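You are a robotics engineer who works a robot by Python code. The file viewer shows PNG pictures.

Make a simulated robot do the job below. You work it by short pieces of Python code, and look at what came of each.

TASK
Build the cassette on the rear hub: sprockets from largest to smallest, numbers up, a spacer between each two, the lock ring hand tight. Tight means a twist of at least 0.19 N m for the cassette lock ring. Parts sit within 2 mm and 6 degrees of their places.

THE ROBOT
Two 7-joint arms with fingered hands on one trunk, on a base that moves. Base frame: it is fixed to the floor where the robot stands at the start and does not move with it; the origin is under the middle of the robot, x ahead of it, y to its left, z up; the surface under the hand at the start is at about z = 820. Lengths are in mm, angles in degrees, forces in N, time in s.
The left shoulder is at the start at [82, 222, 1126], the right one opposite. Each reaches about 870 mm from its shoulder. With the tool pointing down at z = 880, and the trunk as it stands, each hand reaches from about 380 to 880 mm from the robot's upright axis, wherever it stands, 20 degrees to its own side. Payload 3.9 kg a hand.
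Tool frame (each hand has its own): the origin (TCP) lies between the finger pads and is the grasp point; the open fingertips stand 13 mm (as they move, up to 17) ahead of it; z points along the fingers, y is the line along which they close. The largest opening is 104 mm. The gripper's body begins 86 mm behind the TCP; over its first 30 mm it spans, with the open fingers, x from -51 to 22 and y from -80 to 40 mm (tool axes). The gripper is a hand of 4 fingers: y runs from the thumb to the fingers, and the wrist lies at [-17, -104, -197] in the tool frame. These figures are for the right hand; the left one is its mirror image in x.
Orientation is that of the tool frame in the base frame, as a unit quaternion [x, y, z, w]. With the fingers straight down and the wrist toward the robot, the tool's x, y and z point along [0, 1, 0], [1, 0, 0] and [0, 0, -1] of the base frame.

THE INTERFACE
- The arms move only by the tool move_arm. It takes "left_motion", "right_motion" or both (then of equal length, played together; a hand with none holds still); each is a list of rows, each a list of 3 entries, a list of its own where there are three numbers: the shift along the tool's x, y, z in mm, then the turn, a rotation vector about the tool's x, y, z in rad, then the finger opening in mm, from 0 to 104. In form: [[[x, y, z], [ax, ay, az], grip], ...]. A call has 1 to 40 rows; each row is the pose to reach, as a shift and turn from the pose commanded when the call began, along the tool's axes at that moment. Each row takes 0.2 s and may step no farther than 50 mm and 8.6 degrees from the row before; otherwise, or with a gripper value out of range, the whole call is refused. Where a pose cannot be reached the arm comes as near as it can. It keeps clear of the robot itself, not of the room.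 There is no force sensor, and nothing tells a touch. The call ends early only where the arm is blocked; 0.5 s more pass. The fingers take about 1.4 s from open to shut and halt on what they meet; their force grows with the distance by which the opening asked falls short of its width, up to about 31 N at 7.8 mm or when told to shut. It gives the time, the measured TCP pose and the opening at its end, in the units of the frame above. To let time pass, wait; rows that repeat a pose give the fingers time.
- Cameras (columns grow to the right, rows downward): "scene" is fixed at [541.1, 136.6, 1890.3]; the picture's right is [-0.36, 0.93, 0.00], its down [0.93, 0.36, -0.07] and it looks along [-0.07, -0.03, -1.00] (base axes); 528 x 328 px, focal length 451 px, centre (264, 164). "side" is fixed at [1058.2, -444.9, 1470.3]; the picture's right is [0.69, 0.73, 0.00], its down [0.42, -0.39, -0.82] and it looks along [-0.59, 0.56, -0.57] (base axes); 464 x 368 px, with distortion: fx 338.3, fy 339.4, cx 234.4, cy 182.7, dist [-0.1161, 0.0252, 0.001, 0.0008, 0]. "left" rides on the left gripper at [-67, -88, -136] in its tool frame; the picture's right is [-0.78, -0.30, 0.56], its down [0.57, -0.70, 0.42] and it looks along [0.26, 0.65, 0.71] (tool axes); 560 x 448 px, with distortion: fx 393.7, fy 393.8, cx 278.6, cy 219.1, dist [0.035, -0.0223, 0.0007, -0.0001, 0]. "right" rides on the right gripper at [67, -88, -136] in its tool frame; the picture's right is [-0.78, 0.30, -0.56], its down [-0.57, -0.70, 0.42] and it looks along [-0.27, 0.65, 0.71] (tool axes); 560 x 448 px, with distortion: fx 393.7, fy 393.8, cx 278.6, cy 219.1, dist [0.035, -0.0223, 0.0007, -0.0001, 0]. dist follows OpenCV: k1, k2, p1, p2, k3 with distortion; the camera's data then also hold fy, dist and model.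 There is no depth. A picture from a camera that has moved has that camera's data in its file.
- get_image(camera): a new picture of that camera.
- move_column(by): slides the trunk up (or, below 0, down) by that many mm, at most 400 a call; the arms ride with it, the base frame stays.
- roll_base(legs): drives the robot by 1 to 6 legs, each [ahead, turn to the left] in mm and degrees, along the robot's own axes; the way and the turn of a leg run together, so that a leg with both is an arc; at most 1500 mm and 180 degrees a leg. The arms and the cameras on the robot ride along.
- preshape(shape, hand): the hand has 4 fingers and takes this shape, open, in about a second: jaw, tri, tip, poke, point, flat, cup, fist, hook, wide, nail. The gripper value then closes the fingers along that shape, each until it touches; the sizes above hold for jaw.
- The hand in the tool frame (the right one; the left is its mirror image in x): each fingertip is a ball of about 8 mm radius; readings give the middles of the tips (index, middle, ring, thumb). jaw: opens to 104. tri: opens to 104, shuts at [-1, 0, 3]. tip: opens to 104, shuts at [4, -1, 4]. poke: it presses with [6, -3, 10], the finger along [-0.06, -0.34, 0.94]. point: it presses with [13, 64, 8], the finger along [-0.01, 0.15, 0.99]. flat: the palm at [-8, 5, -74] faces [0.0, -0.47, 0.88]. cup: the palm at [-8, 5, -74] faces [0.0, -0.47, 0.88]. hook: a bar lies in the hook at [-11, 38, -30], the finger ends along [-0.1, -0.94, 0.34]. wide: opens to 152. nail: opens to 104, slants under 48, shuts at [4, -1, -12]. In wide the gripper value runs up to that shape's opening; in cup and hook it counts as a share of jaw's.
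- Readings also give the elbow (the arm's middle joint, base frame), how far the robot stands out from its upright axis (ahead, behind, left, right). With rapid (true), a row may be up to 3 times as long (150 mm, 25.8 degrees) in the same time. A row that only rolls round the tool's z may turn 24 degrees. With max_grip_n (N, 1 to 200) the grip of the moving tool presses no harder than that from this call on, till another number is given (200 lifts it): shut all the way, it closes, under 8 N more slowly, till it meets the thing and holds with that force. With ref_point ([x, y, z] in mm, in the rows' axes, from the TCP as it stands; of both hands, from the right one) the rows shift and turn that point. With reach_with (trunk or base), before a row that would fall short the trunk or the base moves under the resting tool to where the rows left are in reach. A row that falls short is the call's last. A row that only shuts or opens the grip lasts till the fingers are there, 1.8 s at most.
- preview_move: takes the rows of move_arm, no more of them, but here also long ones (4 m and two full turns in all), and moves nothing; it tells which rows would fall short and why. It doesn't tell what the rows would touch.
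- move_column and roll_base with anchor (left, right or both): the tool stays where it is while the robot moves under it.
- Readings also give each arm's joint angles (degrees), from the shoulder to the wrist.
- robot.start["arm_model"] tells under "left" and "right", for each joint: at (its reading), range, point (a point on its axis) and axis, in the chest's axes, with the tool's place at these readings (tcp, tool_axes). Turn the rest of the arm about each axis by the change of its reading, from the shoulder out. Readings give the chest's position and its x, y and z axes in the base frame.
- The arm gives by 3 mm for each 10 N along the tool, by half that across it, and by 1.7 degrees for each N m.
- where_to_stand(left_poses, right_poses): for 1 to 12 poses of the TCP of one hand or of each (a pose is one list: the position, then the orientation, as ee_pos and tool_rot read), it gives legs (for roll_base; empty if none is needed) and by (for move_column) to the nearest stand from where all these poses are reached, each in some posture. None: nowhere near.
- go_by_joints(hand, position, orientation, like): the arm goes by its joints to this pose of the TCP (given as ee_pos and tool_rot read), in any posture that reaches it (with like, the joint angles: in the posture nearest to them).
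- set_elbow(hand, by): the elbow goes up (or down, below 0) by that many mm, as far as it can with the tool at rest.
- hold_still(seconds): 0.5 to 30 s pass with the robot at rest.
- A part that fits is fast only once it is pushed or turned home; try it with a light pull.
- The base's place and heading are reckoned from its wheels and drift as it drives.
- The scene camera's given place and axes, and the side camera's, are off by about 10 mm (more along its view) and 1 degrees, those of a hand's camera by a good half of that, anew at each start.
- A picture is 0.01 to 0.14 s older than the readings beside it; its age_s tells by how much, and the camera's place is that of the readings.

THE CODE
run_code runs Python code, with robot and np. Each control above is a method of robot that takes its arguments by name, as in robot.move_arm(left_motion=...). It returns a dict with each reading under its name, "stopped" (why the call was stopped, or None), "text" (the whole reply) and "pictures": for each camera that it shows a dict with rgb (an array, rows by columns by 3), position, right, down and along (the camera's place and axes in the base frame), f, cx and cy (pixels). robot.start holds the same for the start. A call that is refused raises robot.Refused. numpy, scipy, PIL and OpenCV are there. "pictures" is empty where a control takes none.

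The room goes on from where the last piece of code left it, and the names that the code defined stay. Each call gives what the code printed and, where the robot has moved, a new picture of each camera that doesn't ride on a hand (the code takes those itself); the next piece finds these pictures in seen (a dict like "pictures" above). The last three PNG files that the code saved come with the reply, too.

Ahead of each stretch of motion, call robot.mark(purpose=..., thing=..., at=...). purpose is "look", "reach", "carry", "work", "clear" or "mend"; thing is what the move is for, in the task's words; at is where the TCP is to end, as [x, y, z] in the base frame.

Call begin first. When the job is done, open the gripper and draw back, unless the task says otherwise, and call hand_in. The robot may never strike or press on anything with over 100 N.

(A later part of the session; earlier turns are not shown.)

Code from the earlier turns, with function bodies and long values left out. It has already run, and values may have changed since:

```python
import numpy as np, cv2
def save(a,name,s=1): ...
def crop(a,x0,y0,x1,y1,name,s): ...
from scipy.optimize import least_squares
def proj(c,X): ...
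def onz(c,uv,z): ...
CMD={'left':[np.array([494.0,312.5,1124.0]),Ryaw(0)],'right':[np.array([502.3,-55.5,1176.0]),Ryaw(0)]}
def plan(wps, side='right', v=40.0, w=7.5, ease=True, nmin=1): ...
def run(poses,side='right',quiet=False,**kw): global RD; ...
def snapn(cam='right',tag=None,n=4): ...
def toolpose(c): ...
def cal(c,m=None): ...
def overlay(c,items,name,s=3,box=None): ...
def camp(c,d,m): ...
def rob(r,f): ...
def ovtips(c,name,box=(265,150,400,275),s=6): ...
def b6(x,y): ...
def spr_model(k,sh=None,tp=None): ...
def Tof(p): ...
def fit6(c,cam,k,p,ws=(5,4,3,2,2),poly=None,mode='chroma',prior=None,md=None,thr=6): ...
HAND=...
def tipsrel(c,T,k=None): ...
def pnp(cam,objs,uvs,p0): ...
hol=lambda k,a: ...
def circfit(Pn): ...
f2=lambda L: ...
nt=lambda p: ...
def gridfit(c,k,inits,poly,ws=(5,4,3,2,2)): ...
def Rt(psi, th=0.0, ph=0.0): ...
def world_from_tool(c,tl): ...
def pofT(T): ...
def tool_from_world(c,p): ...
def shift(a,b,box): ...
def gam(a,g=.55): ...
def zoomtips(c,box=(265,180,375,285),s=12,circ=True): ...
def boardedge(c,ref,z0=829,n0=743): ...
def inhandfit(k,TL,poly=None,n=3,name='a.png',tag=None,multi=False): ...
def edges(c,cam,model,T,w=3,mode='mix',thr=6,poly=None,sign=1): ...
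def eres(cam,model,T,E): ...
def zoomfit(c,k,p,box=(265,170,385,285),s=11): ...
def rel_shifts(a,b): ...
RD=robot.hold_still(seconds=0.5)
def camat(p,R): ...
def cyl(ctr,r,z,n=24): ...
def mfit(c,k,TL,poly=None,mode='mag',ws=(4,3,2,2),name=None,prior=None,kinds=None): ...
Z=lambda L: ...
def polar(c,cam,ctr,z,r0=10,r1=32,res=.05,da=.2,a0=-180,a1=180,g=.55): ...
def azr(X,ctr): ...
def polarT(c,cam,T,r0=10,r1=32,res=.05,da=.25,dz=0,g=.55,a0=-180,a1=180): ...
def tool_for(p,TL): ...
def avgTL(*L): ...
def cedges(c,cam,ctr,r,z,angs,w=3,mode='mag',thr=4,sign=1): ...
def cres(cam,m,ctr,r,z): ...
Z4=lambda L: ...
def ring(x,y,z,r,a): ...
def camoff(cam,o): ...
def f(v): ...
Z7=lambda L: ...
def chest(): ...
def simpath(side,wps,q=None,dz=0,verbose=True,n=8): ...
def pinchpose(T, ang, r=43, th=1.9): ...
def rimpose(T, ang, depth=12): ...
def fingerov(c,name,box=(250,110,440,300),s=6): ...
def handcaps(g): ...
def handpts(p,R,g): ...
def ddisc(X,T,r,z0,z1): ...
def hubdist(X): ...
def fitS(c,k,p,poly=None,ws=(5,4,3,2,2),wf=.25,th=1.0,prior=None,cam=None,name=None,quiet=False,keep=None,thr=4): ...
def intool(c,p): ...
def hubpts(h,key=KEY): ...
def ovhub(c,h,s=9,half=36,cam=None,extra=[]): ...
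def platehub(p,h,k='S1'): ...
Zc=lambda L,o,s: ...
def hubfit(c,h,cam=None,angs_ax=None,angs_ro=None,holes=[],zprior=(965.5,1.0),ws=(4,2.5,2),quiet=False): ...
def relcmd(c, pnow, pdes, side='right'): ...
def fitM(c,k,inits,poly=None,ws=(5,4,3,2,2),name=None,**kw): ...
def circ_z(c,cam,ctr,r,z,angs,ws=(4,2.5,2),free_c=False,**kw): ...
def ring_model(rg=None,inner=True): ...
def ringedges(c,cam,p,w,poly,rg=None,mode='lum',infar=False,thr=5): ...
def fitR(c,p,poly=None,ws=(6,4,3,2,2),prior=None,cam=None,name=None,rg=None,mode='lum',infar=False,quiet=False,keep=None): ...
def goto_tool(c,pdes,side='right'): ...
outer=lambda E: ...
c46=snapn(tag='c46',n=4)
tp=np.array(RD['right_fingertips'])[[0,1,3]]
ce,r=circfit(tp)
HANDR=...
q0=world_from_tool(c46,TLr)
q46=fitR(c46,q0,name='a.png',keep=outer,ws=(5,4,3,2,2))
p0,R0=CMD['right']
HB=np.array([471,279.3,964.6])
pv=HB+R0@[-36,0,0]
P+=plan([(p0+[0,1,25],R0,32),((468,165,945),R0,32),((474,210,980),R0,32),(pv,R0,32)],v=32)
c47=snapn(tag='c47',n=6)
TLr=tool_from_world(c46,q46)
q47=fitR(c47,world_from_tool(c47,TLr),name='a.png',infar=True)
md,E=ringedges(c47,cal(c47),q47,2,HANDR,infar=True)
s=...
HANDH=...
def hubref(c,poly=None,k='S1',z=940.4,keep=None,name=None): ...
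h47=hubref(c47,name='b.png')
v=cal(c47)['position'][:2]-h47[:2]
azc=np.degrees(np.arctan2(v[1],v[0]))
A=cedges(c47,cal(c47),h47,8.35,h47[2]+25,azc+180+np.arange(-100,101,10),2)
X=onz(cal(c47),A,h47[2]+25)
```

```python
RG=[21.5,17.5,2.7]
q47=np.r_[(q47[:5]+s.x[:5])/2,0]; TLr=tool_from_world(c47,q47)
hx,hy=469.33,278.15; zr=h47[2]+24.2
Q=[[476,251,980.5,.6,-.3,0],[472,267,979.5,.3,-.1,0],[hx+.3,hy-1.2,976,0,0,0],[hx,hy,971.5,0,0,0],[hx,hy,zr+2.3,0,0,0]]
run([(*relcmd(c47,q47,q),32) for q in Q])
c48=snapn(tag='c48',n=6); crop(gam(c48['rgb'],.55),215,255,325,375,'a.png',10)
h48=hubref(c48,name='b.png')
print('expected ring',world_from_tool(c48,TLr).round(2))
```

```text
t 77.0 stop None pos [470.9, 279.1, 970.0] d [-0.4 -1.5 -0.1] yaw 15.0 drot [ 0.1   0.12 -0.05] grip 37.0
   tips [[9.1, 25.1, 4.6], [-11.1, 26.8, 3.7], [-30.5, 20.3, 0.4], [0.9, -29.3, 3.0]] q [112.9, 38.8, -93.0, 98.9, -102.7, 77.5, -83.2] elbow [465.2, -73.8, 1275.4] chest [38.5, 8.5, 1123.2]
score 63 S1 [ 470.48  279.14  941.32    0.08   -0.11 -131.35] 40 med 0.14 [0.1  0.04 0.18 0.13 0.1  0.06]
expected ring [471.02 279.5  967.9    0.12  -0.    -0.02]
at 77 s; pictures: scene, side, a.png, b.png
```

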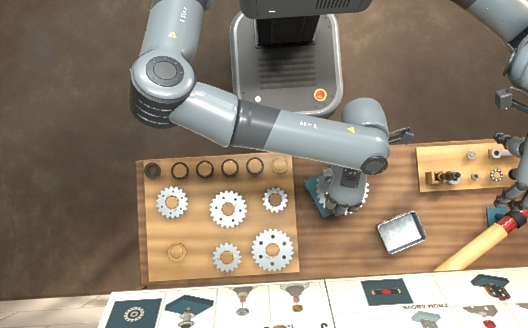

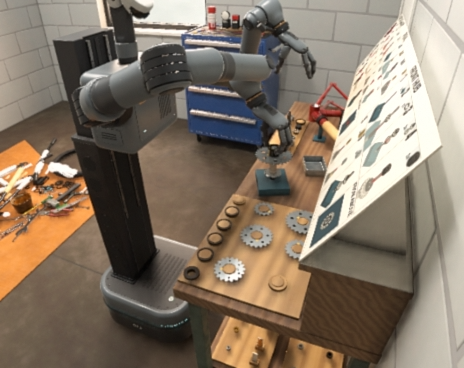

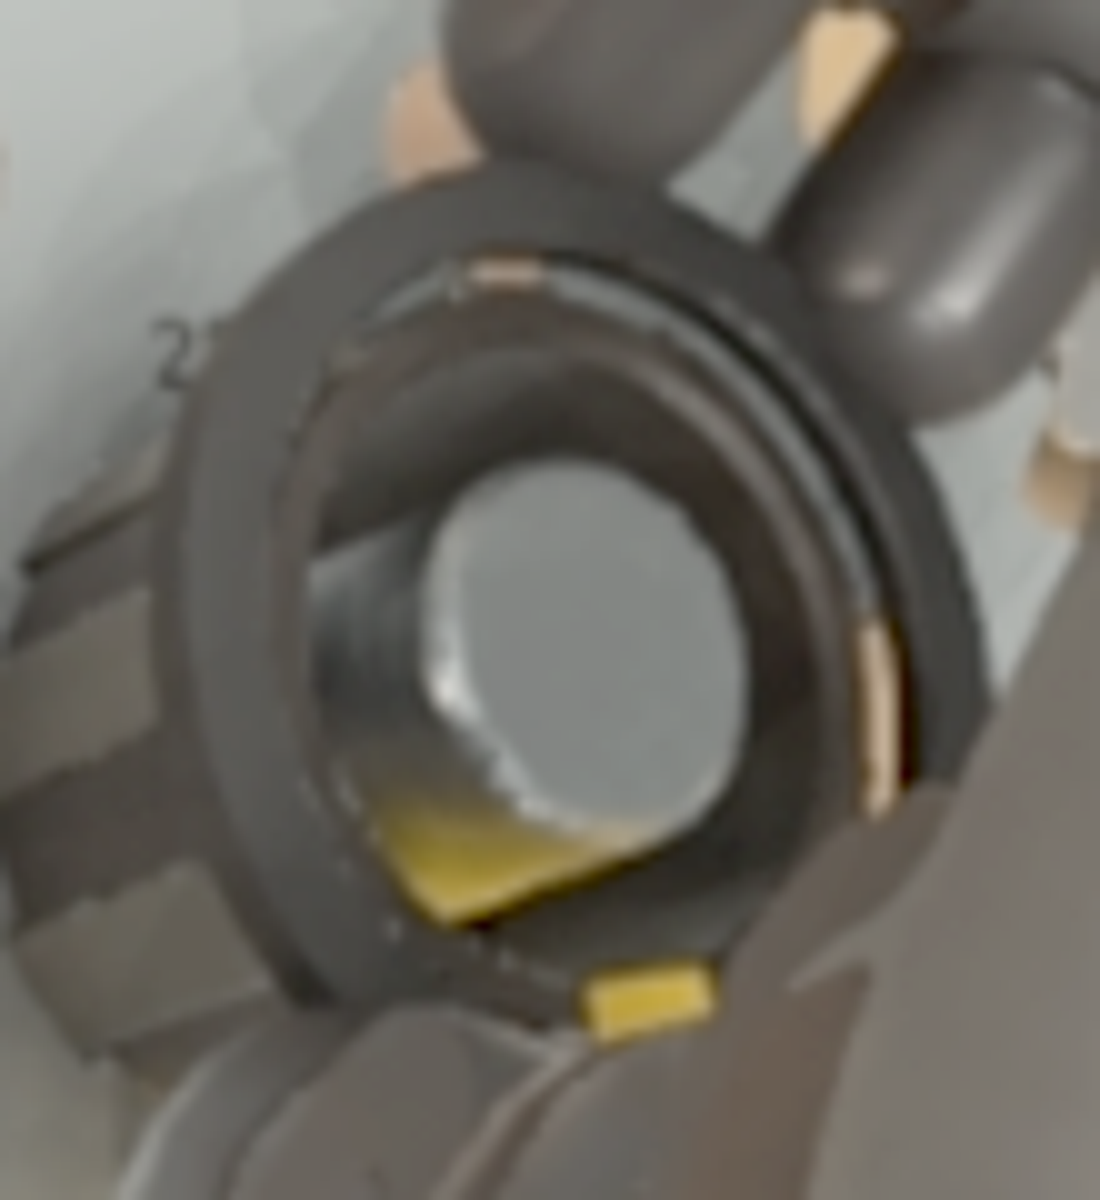

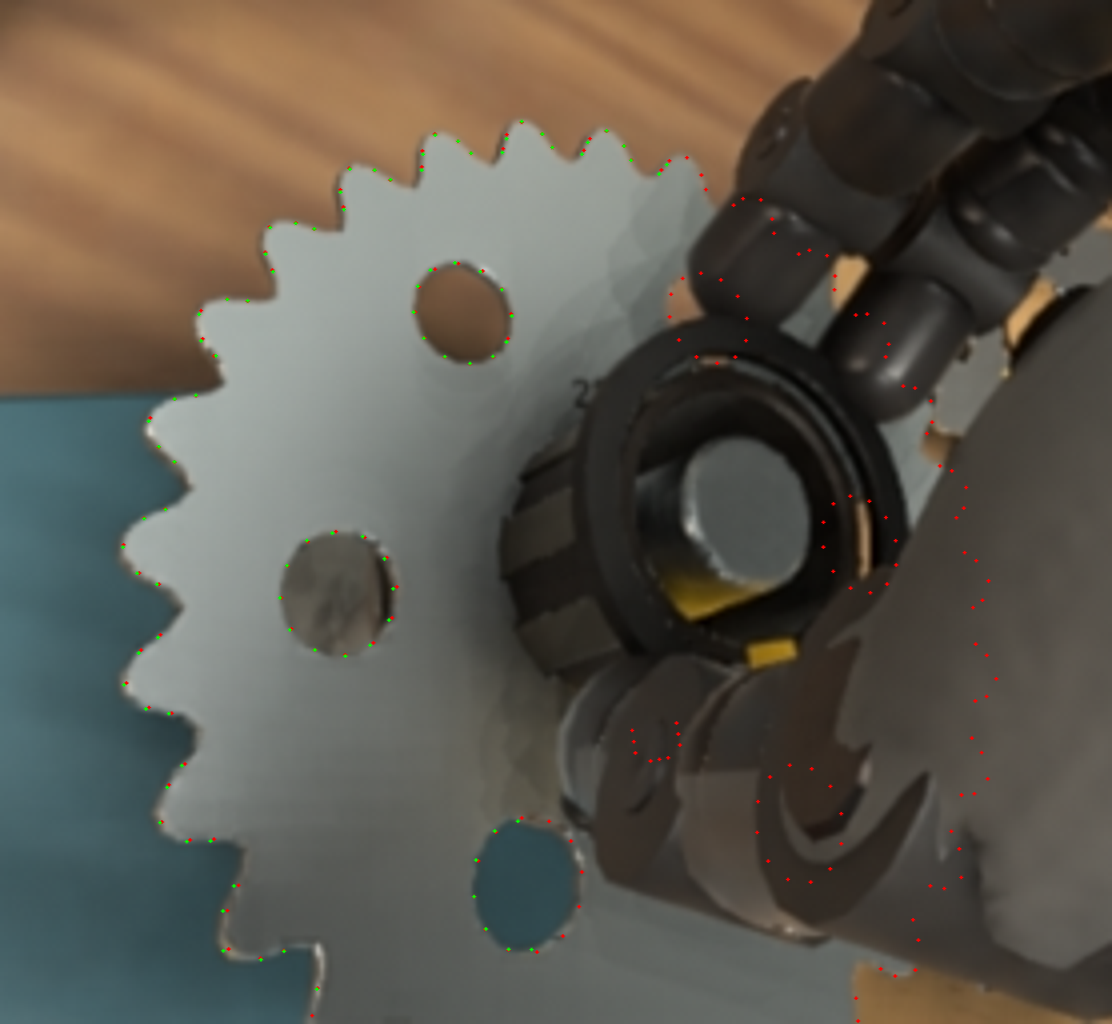

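```python
def ringhover(c,q0,name='a.png',sig=(2,2,.6,1.5,1.5)):
    v=cal(c)['position'][:2]-q0[:2]; azc=np.degrees(np.arctan2(v[1],v[0]))
    def keep(E):
        a=((E['idx']%72)*5-azc+180)%360-180; inner=E['idx']>=72
        return np.where(inner,np.abs(a)>110,np.abs(a)>55)
    return fitR(c,q0,name=name,infar=True,keep=keep,ws=(3,2.5,2),prior=(q0,np.array(sig)))
q48=ringhover(c48,world_from_tool(c48,TLr)); tipsrel(c48,Tof(q48)); print('offset',(q48[:3]-h48[:3]).round(2))
```

```text
ring [471.15 279.23 967.79  -0.17   0.37] 38 med 0.08 [0.47 0.12 0.52 0.39 0.56]
   tip r 27.6 ang 36.5 h -1.7 
   tip r 29.2 ang -5.2 h -0.6 
   tip r 36.0 ang -39.8 h 2.8 
   tip r 28.8 ang -169.1 h -0.9 
   in tool [-1.1  -0.58  2.6 ] axis [-0.47  0.88] tool [471.39 280.46 970.38]
offset [ 0.67  0.09 26.47]
at 77 s; pictures: a.png
```

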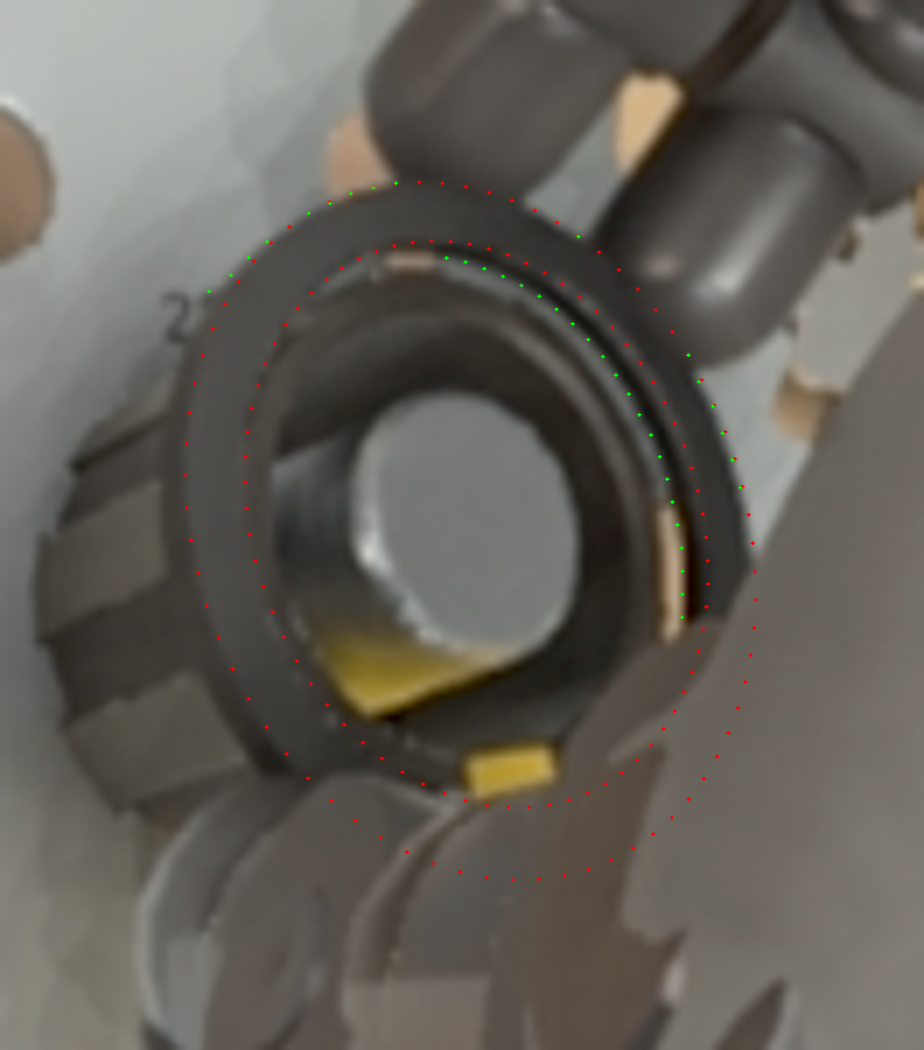

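```python
Q=[q48+[-.65,-.15,-dz,0,0,0] for dz in (.2,2,5.5)]
run([(*relcmd(c48,q48,q),32) for q in Q])
c49=snapn(tag='c49',n=4); crop(gam(c49['rgb'],.55),215,255,325,375,'a.png',8)
h49=hubref(c49); print('expected',(world_from_tool(c49,tool_from_world(c48,q48))[:3]-h49[:3]).round(2))
```

```text
t 77.8 stop None pos [469.8, 279.8, 963.2] d [-0.9 -0.6 -1.4] yaw 14.8 drot [ 0.1   0.12 -0.21] grip 37.0
   tips [[9.1, 25.1, 4.6], [-11.1, 26.8, 3.7], [-30.5, 20.3, 0.4], [0.9, -29.3, 3.0]] q [112.6, 38.4, -93.4, 99.0, -103.2, 77.2, -82.6] elbow [461.8, -69.7, 1270.7] chest [38.5, 8.5, 1123.2]
score 55 S1 [ 470.76  278.65  940.02    0.1    -0.1  -131.43] 40 med 0.13 [0.11 0.04 0.18 0.13 0.1  0.07]
expected [ 0.16  0.18 21.15]
at 78 s; pictures: scene, side, a.png
```

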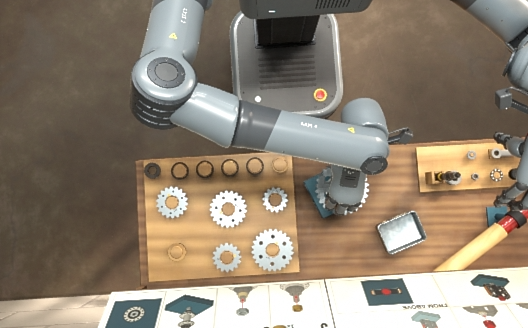

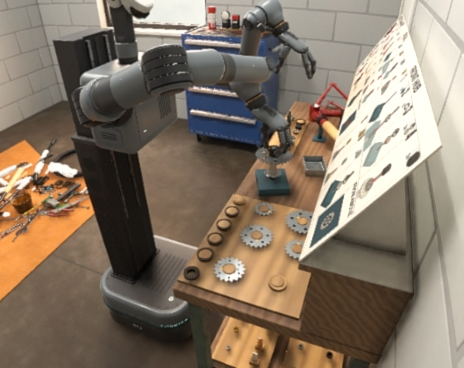

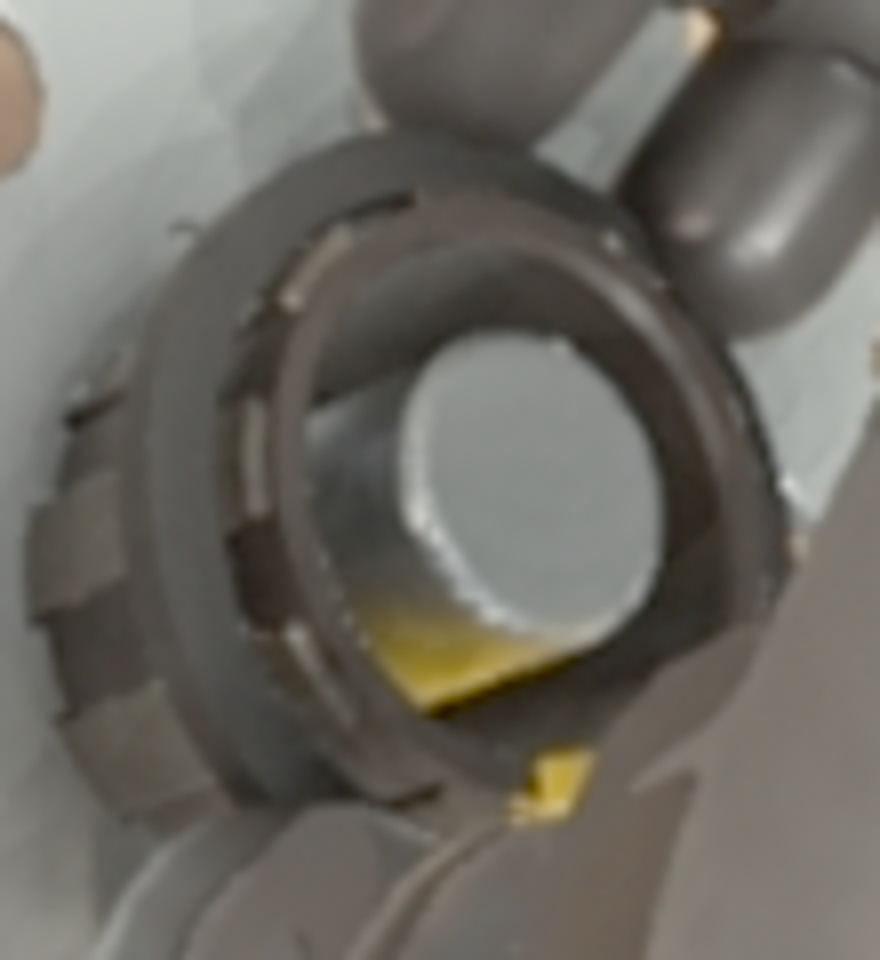

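```python
p0,R0=CMD['right']; p1=p0+[-.1,-.1,-11]
run([(p0+[-.1,-.1,-4],R0,32),(p0+[-.1,-.1,-9],R0,32),(p1,R0,32)],quiet=True)
robot.mark(purpose="clear",thing="spacer",at=[float(p1[0]),float(p1[1]),985])
run([(p1,R0,60)])
c50=snapn(tag='c50',n=5); h50=hubref(c50)
cm=cal(c50); it=[(proj(cm,cyl(h50,21.5,h50[2]+3.15,72)),(255,0,0)),(proj(cm,cyl(h50,21.5,h50[2],72)),(0,255,0))]
cc=dict(c50); cc['rgb']=gam(c50['rgb'],.6); overlay(cc,it,'a.png',7,(185,230,335,385))
```

```text
t 80.5 stop None pos [468.6, 279.4, 953.5] d [-2.  -0.9 -0.1] yaw 15.0 drot [ 0.12 -0.04 -0.05] grip 59.5
   tips [[10.3, 37.4, 4.2], [-11.0, 37.4, 4.1], [-33.4, 38.3, 0.6], [0.0, -39.5, 2.5]] q [111.9, 37.9, -94.0, 99.4, -104.3, 76.8, -81.4] elbow [462.6, -68.6, 1271.3] chest [38.4, 8.4, 1123.2]
score 49 S1 [ 470.77  279.45  940.89    0.05   -0.03 -131.43] 34 med 0.14 [0.12 0.04 0.2  0.14 0.1  0.08]
at 81 s; pictures: scene, side, a.png
```

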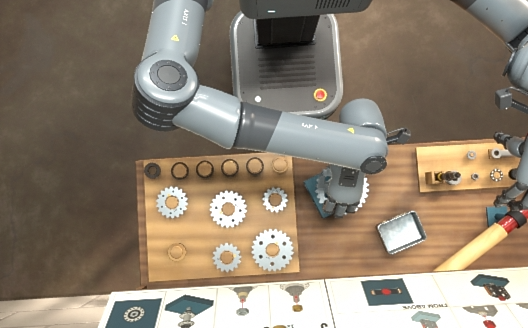

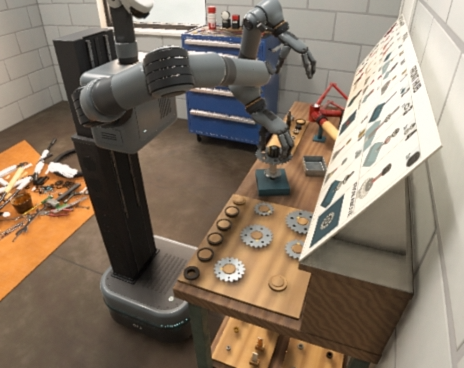

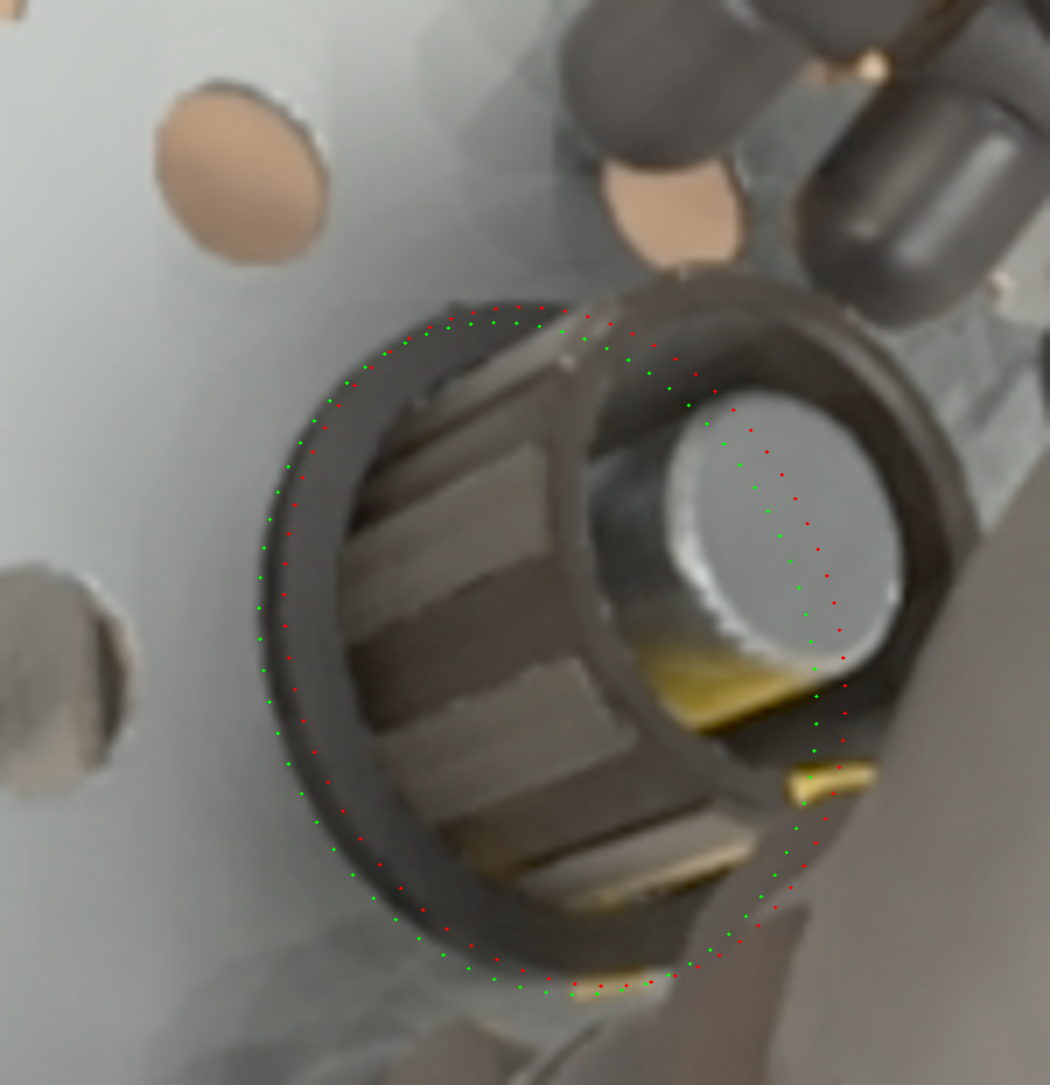

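```python
p0,R0=CMD['right']
S2p=np.array([663.2,193.2,839.7,0,0,170.6])
robot.mark(purpose="reach",thing="24T sprocket",at=[663,193,840])
P=plan([(p0+[0,0,24],14,66),((490,262,988),12,78),((548,212,970),8,98),((615,192,900),3,107),((662,194,858),Rt(0,1.2),107)],v=34,w=6); print(len(P))
for p,R,g in P:
    X,r=handpts(p,R,g); X=np.vstack([X,p+R@[67,-88,-136]]); r=np.r_[r,25]
    d=np.minimum(ddisc(X,Tof(h50),58.5,-2,0),ddisc(X,Tof(h50),21.5,0,25))-r
    n_s=X[:,0]*.905+X[:,1]*.424; ds=np.hypot(np.maximum(722-n_s,0),np.maximum(1003-X[:,2],0))-r
    print(p.round(0),round(d.min()),round(ds.min()),end=' | ')
run(P)
c51=snapn(tag='c51',n=5); save(gam(c51['rgb'],.75),'a.png',2)
p51=fitM(c51,'S2',[S2p+[dx,dy,0,0,0,0] for dx,dy in ((0,0),(1.5,0),(-1.5,0),(0,1.5),(0,-1.5))],poly=HAND,name='b.png'); tipsrel(c51,Tof(p51))
```

```text
10
[471. 280. 973.] 12 122 | [478. 273. 985.] 18 118 | [501. 251. 987.] 21 103 | [529. 225. 979.] 30 84 | [559. 207. 963.] 27 60 | [586. 197. 933.] 38 42 | [611. 192. 903.] 56 34 | [633. 192. 883.] 50 30 | [649. 193. 869.] 45 37 | [662. 194. 858.] 42 42 | t 83.0 stop None pos [658.2, 192.6, 857.1] d [-3.8 -1.4 -0.9] yaw 0.0 drot [ 0.    0.23 -0.  ] grip 120.0
   tips [[11.8, 55.5, 3.8], [-11.3, 60.9, 3.1], [-34.7, 60.8, 0.7], [-0.5, -61.8, 0.4]] q [97.9, 46.9, -102.9, 84.4, -112.7, 64.7, -86.4] elbow [496.9, -122.5, 1207.5] chest [37.4, 9.3, 1123.1]
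score 96 S2 [663.44 194.19 839.51   0.35  -0.43 170.68] 75 med 0.25 [0.1  0.06 0.16 0.11 0.1  0.05]
   tip r 52.5 ang -158.9 h 15.8 
   tip r 58.1 ang 177.0 h 16.7 
   tip r 67.0 ang 157.0 h 19.2 
   tip r 65.9 ang 10.6 h 17.7 
   in tool [ 1.13  3.89 18.99] axis [-0.23  0.75] tool [659.15 193.02 858.42]
at 84 s; pictures: scene, side, a.png, b.png
```

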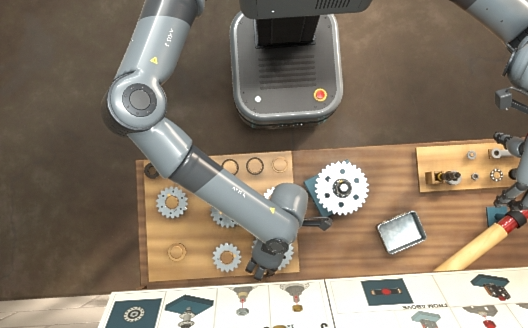

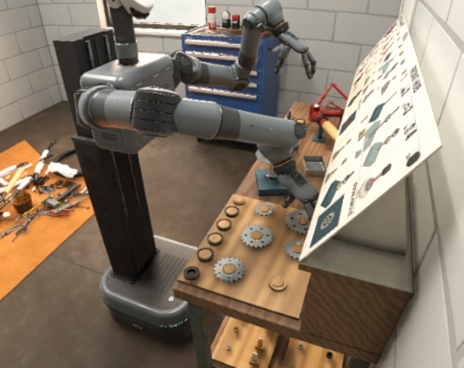

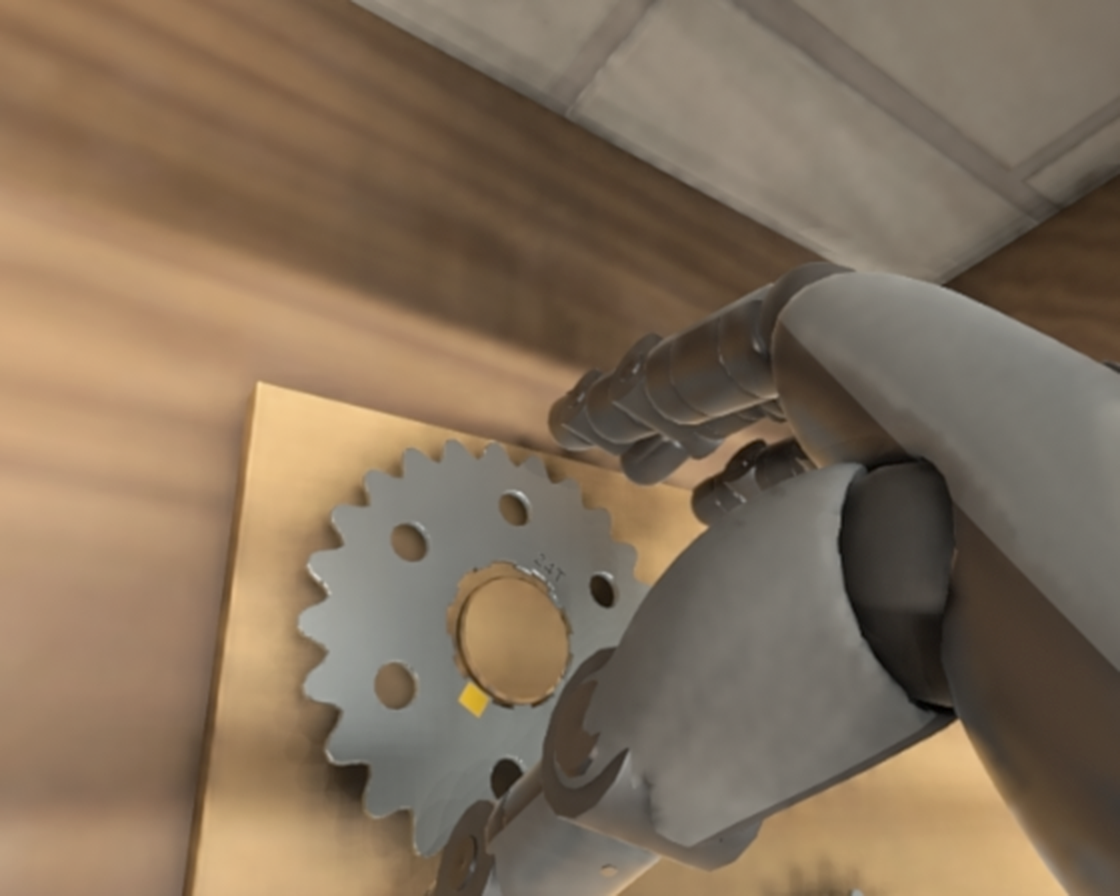

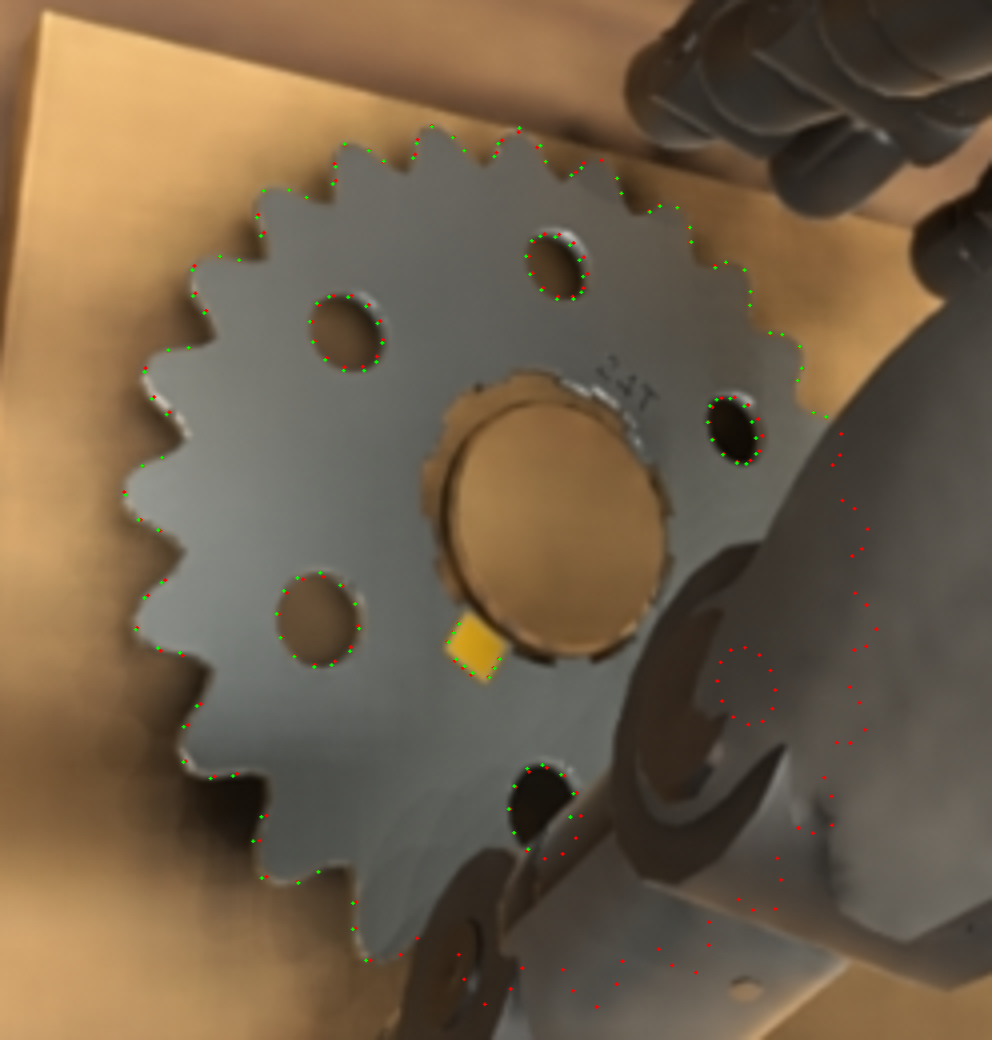

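```python
r=robot.get_image(camera='right'); print(r['text']); print(r.keys())
c52=snapn(tag='c52',n=5); print(toolpose(c52)[0]); save(np.hstack([gam(c51['rgb'],.7)[100:300,230:450],gam(c52['rgb'],.7)[100:300,230:450]]),'a.png',3.4)
sd4=snapn('side',n=5); crop(sd4['rgb'],250,130,340,250,'b.png',9)
sc4=snapn('scene',n=5); crop(sc4['rgb'],220,200,340,300,'c.png',9)
```

```text
taken
dict_keys(['stopped', 'text', 'taken', 'pictures'])
[659.23813912 193.02220919 858.57246646]
at 89 s; pictures: a.png, b.png, c.png
```

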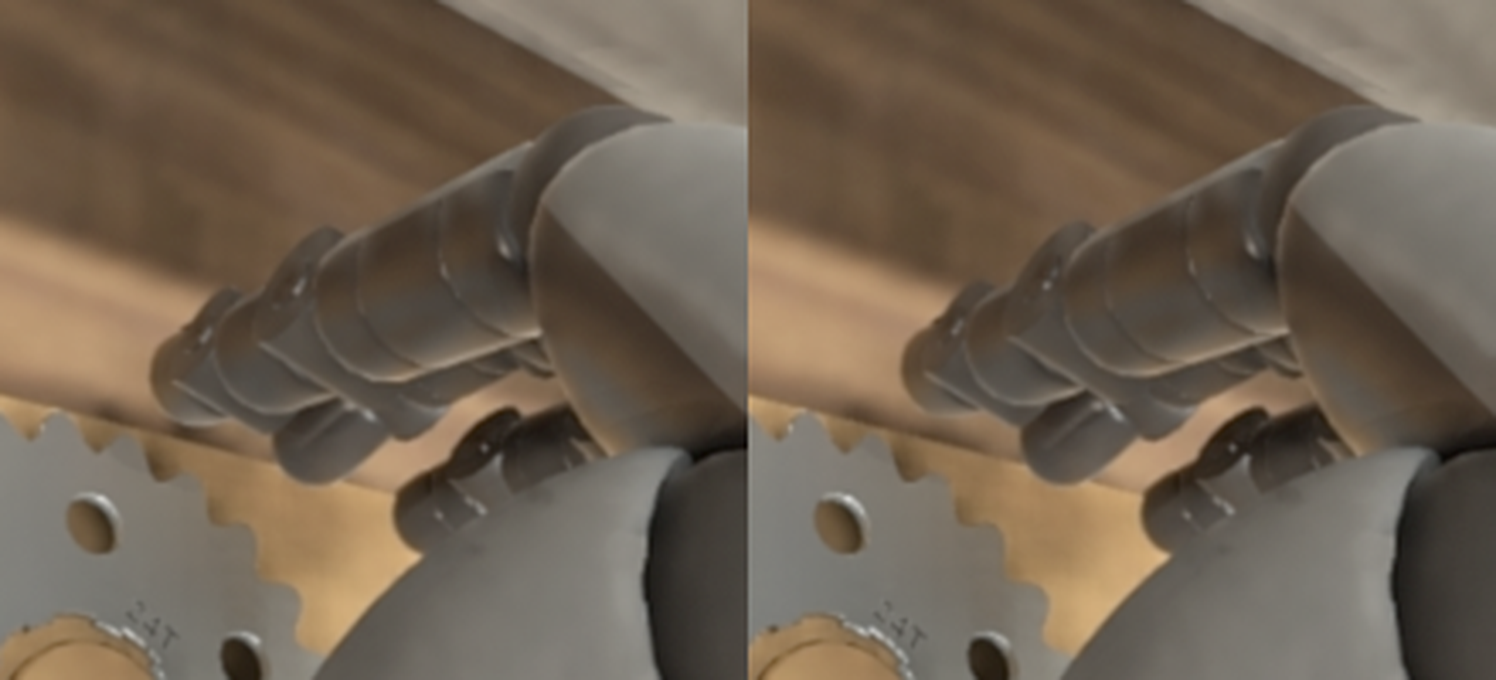

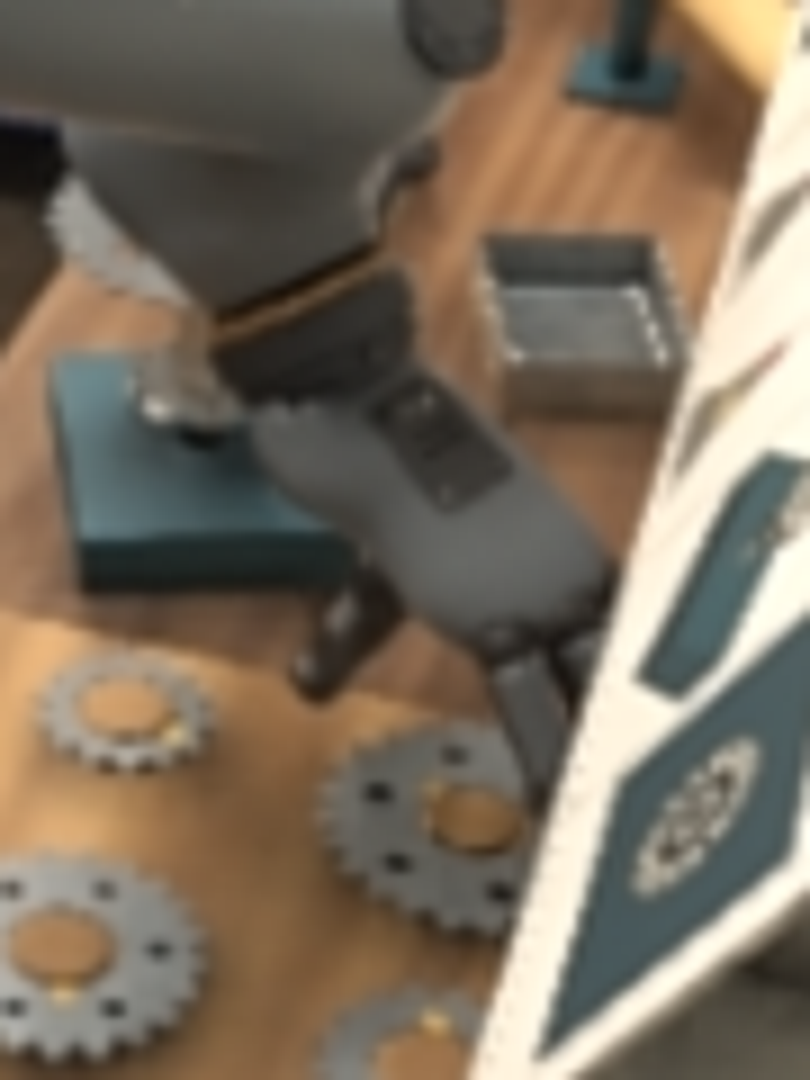

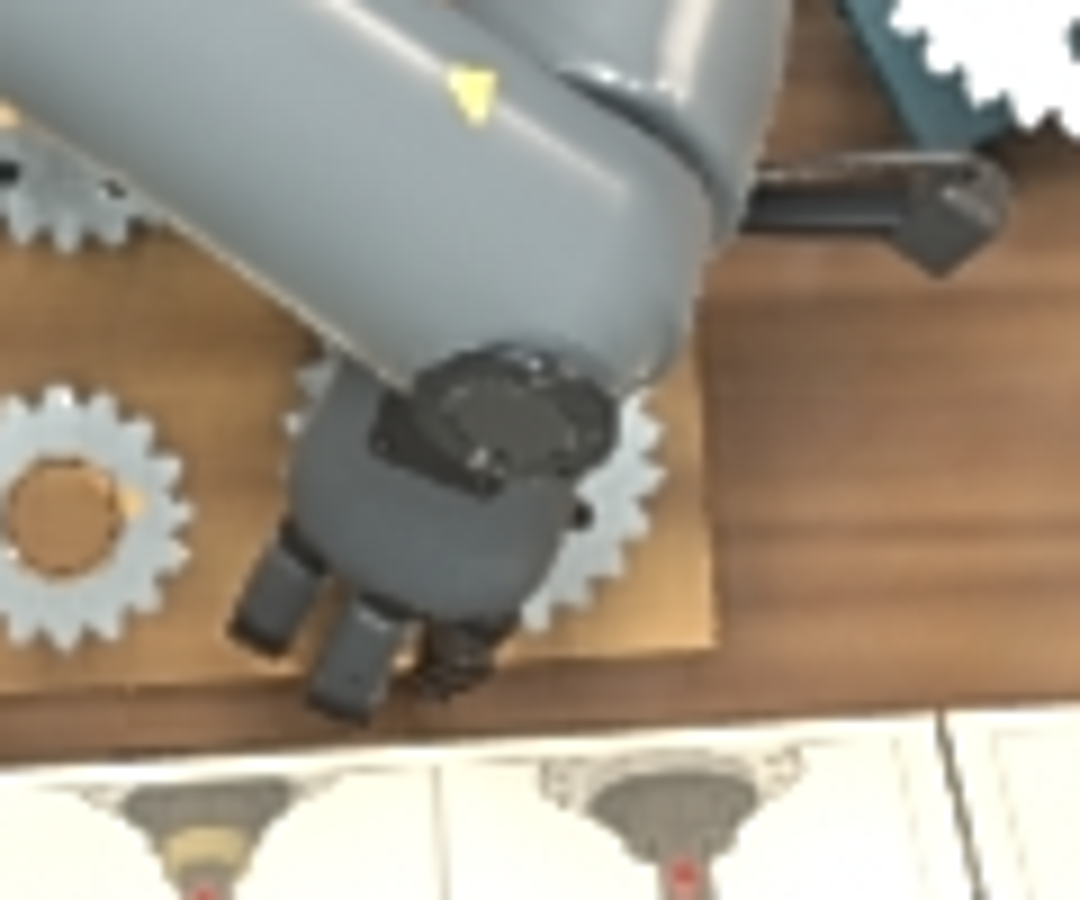

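```python
robot.mark(purpose="mend",thing="24T sprocket",at=[649,188,858])
p0,R0=CMD['right']; N_=np.array([.905,.424,0])
run([(p0-7*N_,R0,107),(p0-14*N_,R0,107)])
c53=snapn(tag='c53',n=4); print(toolpose(c53)[0]-CMD['right'][0]); save(gam(c53['rgb'],.6),'a.png',2.2)
p53=fitS(c53,'S2',p51,poly=HAND)
```

```text
t 90.0 stop None pos [647.5, 185.9, 859.4] d [-1.8 -2.2  1.4] yaw -0.0 drot [ 0.16 -0.1   0.  ] grip 120.0
   tips [[12.5, 58.4, 3.1], [-11.3, 60.9, 3.1], [-34.7, 60.8, 0.7], [-0.5, -61.8, 0.4]] q [98.6, 48.2, -103.2, 87.9, -113.5, 65.5, -84.2] elbow [496.0, -129.4, 1209.3] chest [37.2, 9.1, 1123.1]
[-1.53207048 -1.50210379  1.0766481 ]
S2 [663.38 193.27 839.35   0.42  -0.12 170.74] 79 med 0.24 [0.09 0.06 0.13 0.1  0.09 0.05]
at 91 s; pictures: scene, side, a.png
```

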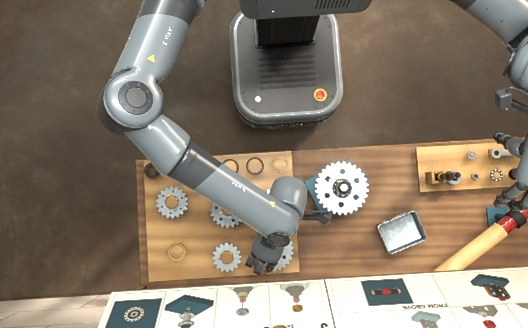

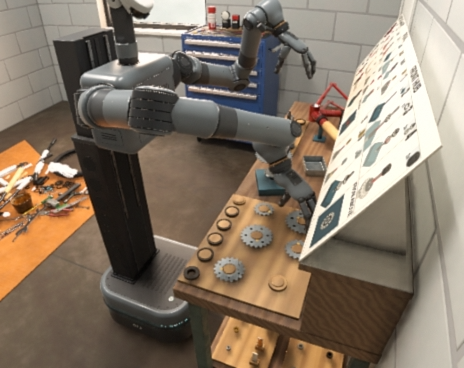

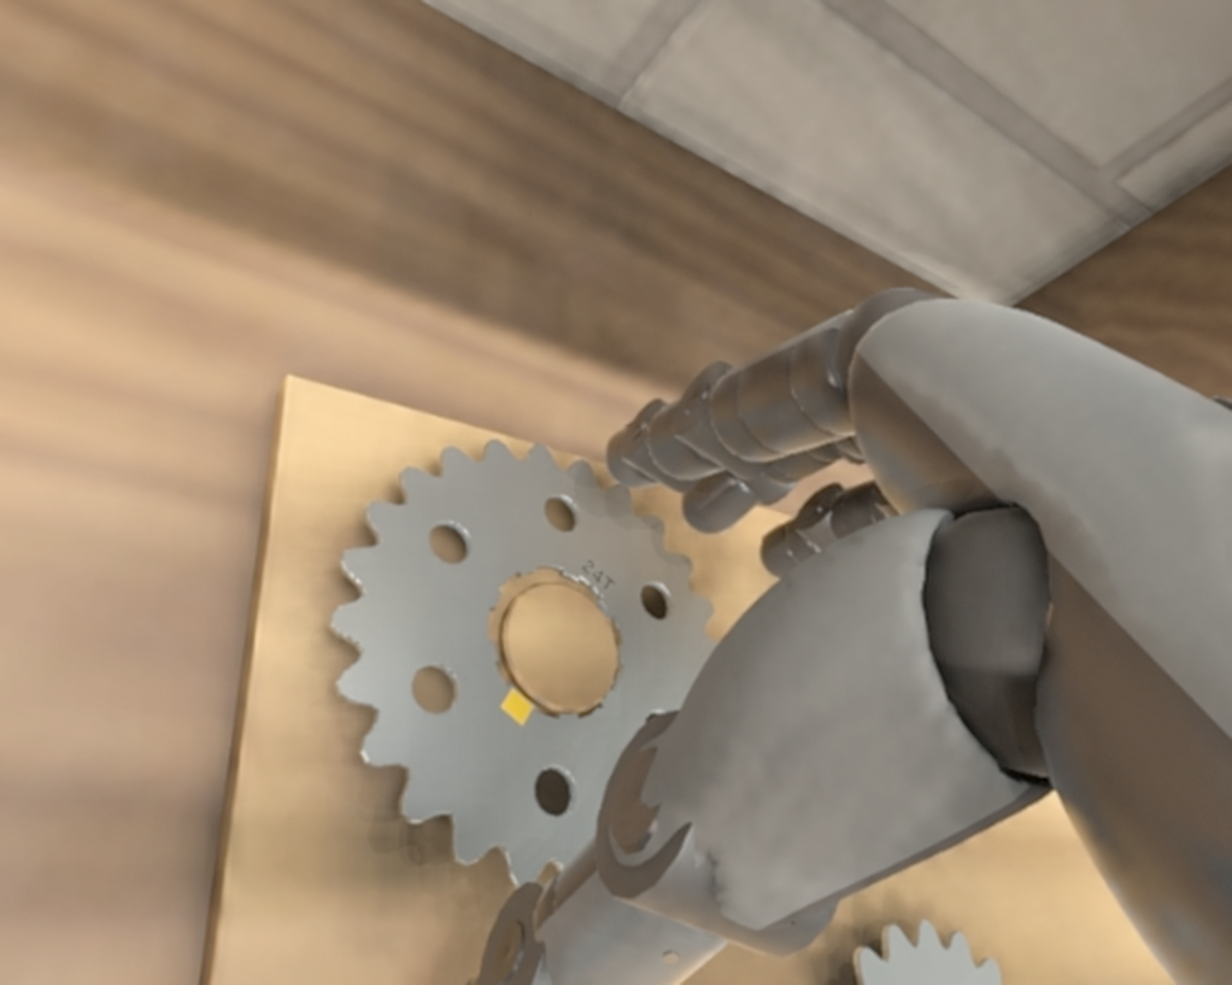

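```python
robot.mark(purpose="reach",thing="24T sprocket",at=[663,193,840])
Rg=Rt(0,1.2); tg=goto_tool(c53,np.array([663.4,193.5,852])-Rg@[0.3,0,0]); p0,R0=CMD['right']
run([(p0*.5+tg*.5+[0,0,1.5],Rg,108),(tg,Rg,108)],max_grip_n=30)
c54=snapn(tag='c54',n=3); print(toolpose(c54)[0]-CMD['right'][0]); save(gam(c54['rgb'],.6),'a.png',2.2)
p54=fitS(c54,'S2',p53,poly=HAND); tipsrel(c54,Tof(p54))
```

```text
t 91.8 stop None pos [662.7, 193.5, 851.3] d [-2.2 -1.2  0.4] yaw -0.0 drot [ 0.08 -0.02  0.  ] grip 107.6
   tips [[12.8, 61.6, 1.6], [-10.9, 61.9, 2.7], [-34.7, 60.8, 0.7], [0.8, -64.7, -1.7]] q [97.1, 46.1, -103.0, 83.0, -113.2, 64.0, -86.6] elbow [498.8, -123.6, 1201.9] chest [37.3, 9.2, 1123.1]
[-0.75599639 -1.05114011  0.67481685]
S2 [663.89 193.47 839.97   0.29  -0.25 170.66] 70 med 0.23 [0.09 0.06 0.15 0.11 0.11 0.04]
   tip r 63.3 ang -158.8 h 10.9 
   tip r 63.2 ang 179.6 h 9.9 
   tip r 70.2 ang 160.0 h 12.0 
   tip r 64.4 ang 8.4 h 12.3 
   in tool [-0.19 -0.51 11.62] axis [-0.24  0.87] tool [664.18 193.65 851.6 ]
at 92 s; pictures: scene, side, a.png
```

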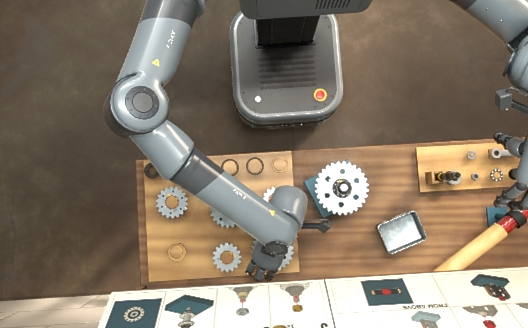

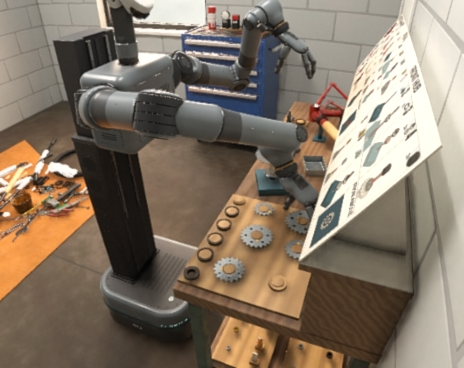

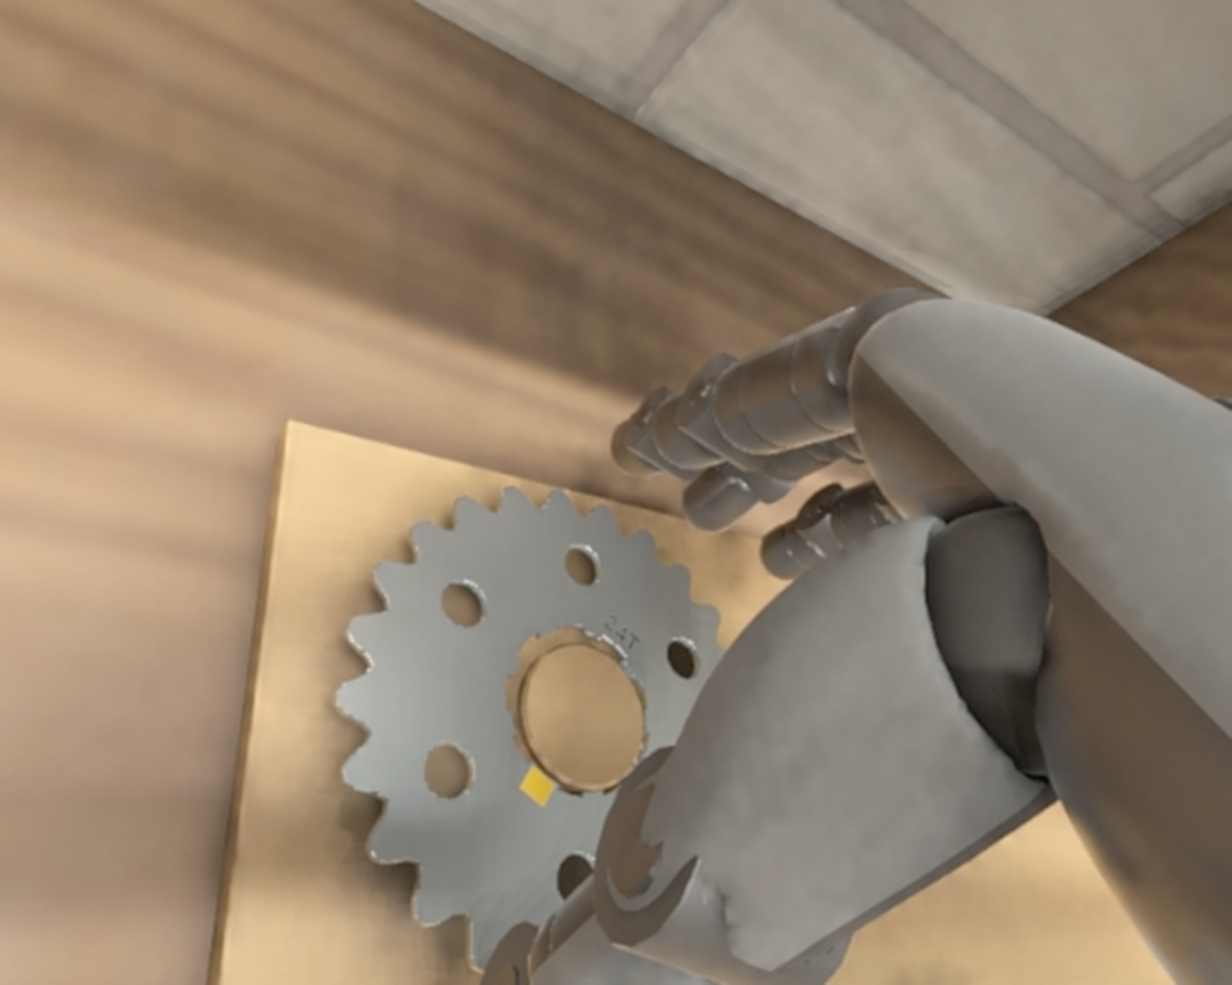

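```python
p0,R0=CMD['right']; Rg=Rt(0,1.45); tg=p0+np.array([-.6,-.4,-12.3])
run([(p0+[-.3,-.2,-7],Rg,108),(p0+[-.6,-.4,-11.3],Rg,108),(tg,Rg,108)],quiet=True)
run([(tg,Rg,86),(tg,Rg,86),(tg,Rg,86)],max_grip_n=4)
c55=snapn(tag='c55',n=4)
HAND4=np.array([[560,180],[430,120],[350,130],[290,165],[268,200],[268,225],[300,245],[335,265],[335,285],[300,335],[268,350],[258,385],[215,395],[200,448],[560,448]],float)
p55=fitM(c55,'S2',[p54+[0,0,dz,0,dt,0] for dz in (0,1.5) for dt in (-2,0,2)],poly=HAND4,name='b.png'); tipsrel(c55,Tof(p55))
```

```text
t 93.7 stop None pos [662.8, 193.6, 839.9] d [-1.5 -0.7  1.3] yaw -0.0 drot [0.16 0.15 0.  ] grip 113.8
   tips [[12.8, 54.2, 4.0], [-10.9, 54.9, 3.5], [-33.8, 49.4, 0.2], [-0.3, -56.9, 1.3]] q [96.2, 45.3, -103.4, 82.7, -114.4, 63.4, -85.4] elbow [499.4, -121.0, 1199.6] chest [37.9, 8.4, 1122.2]
score 62 S2 [662.7  194.28 840.44   0.51  -0.67 171.33] 47 med 0.31 [0.12 0.07 0.16 0.14 0.13 0.06]
   tip r 55.9 ang -158.4 h -3.1 
   tip r 56.3 ang 177.2 h -2.4 
   tip r 60.2 ang 154.2 h 1.0 
   tip r 56.6 ang 9.3 h -1.7 
   in tool [ 0.31 -0.27  0.3 ] axis [-0.38  0.72] tool [662.96 193.97 840.75]
at 94 s; pictures: scene, side, b.png
```

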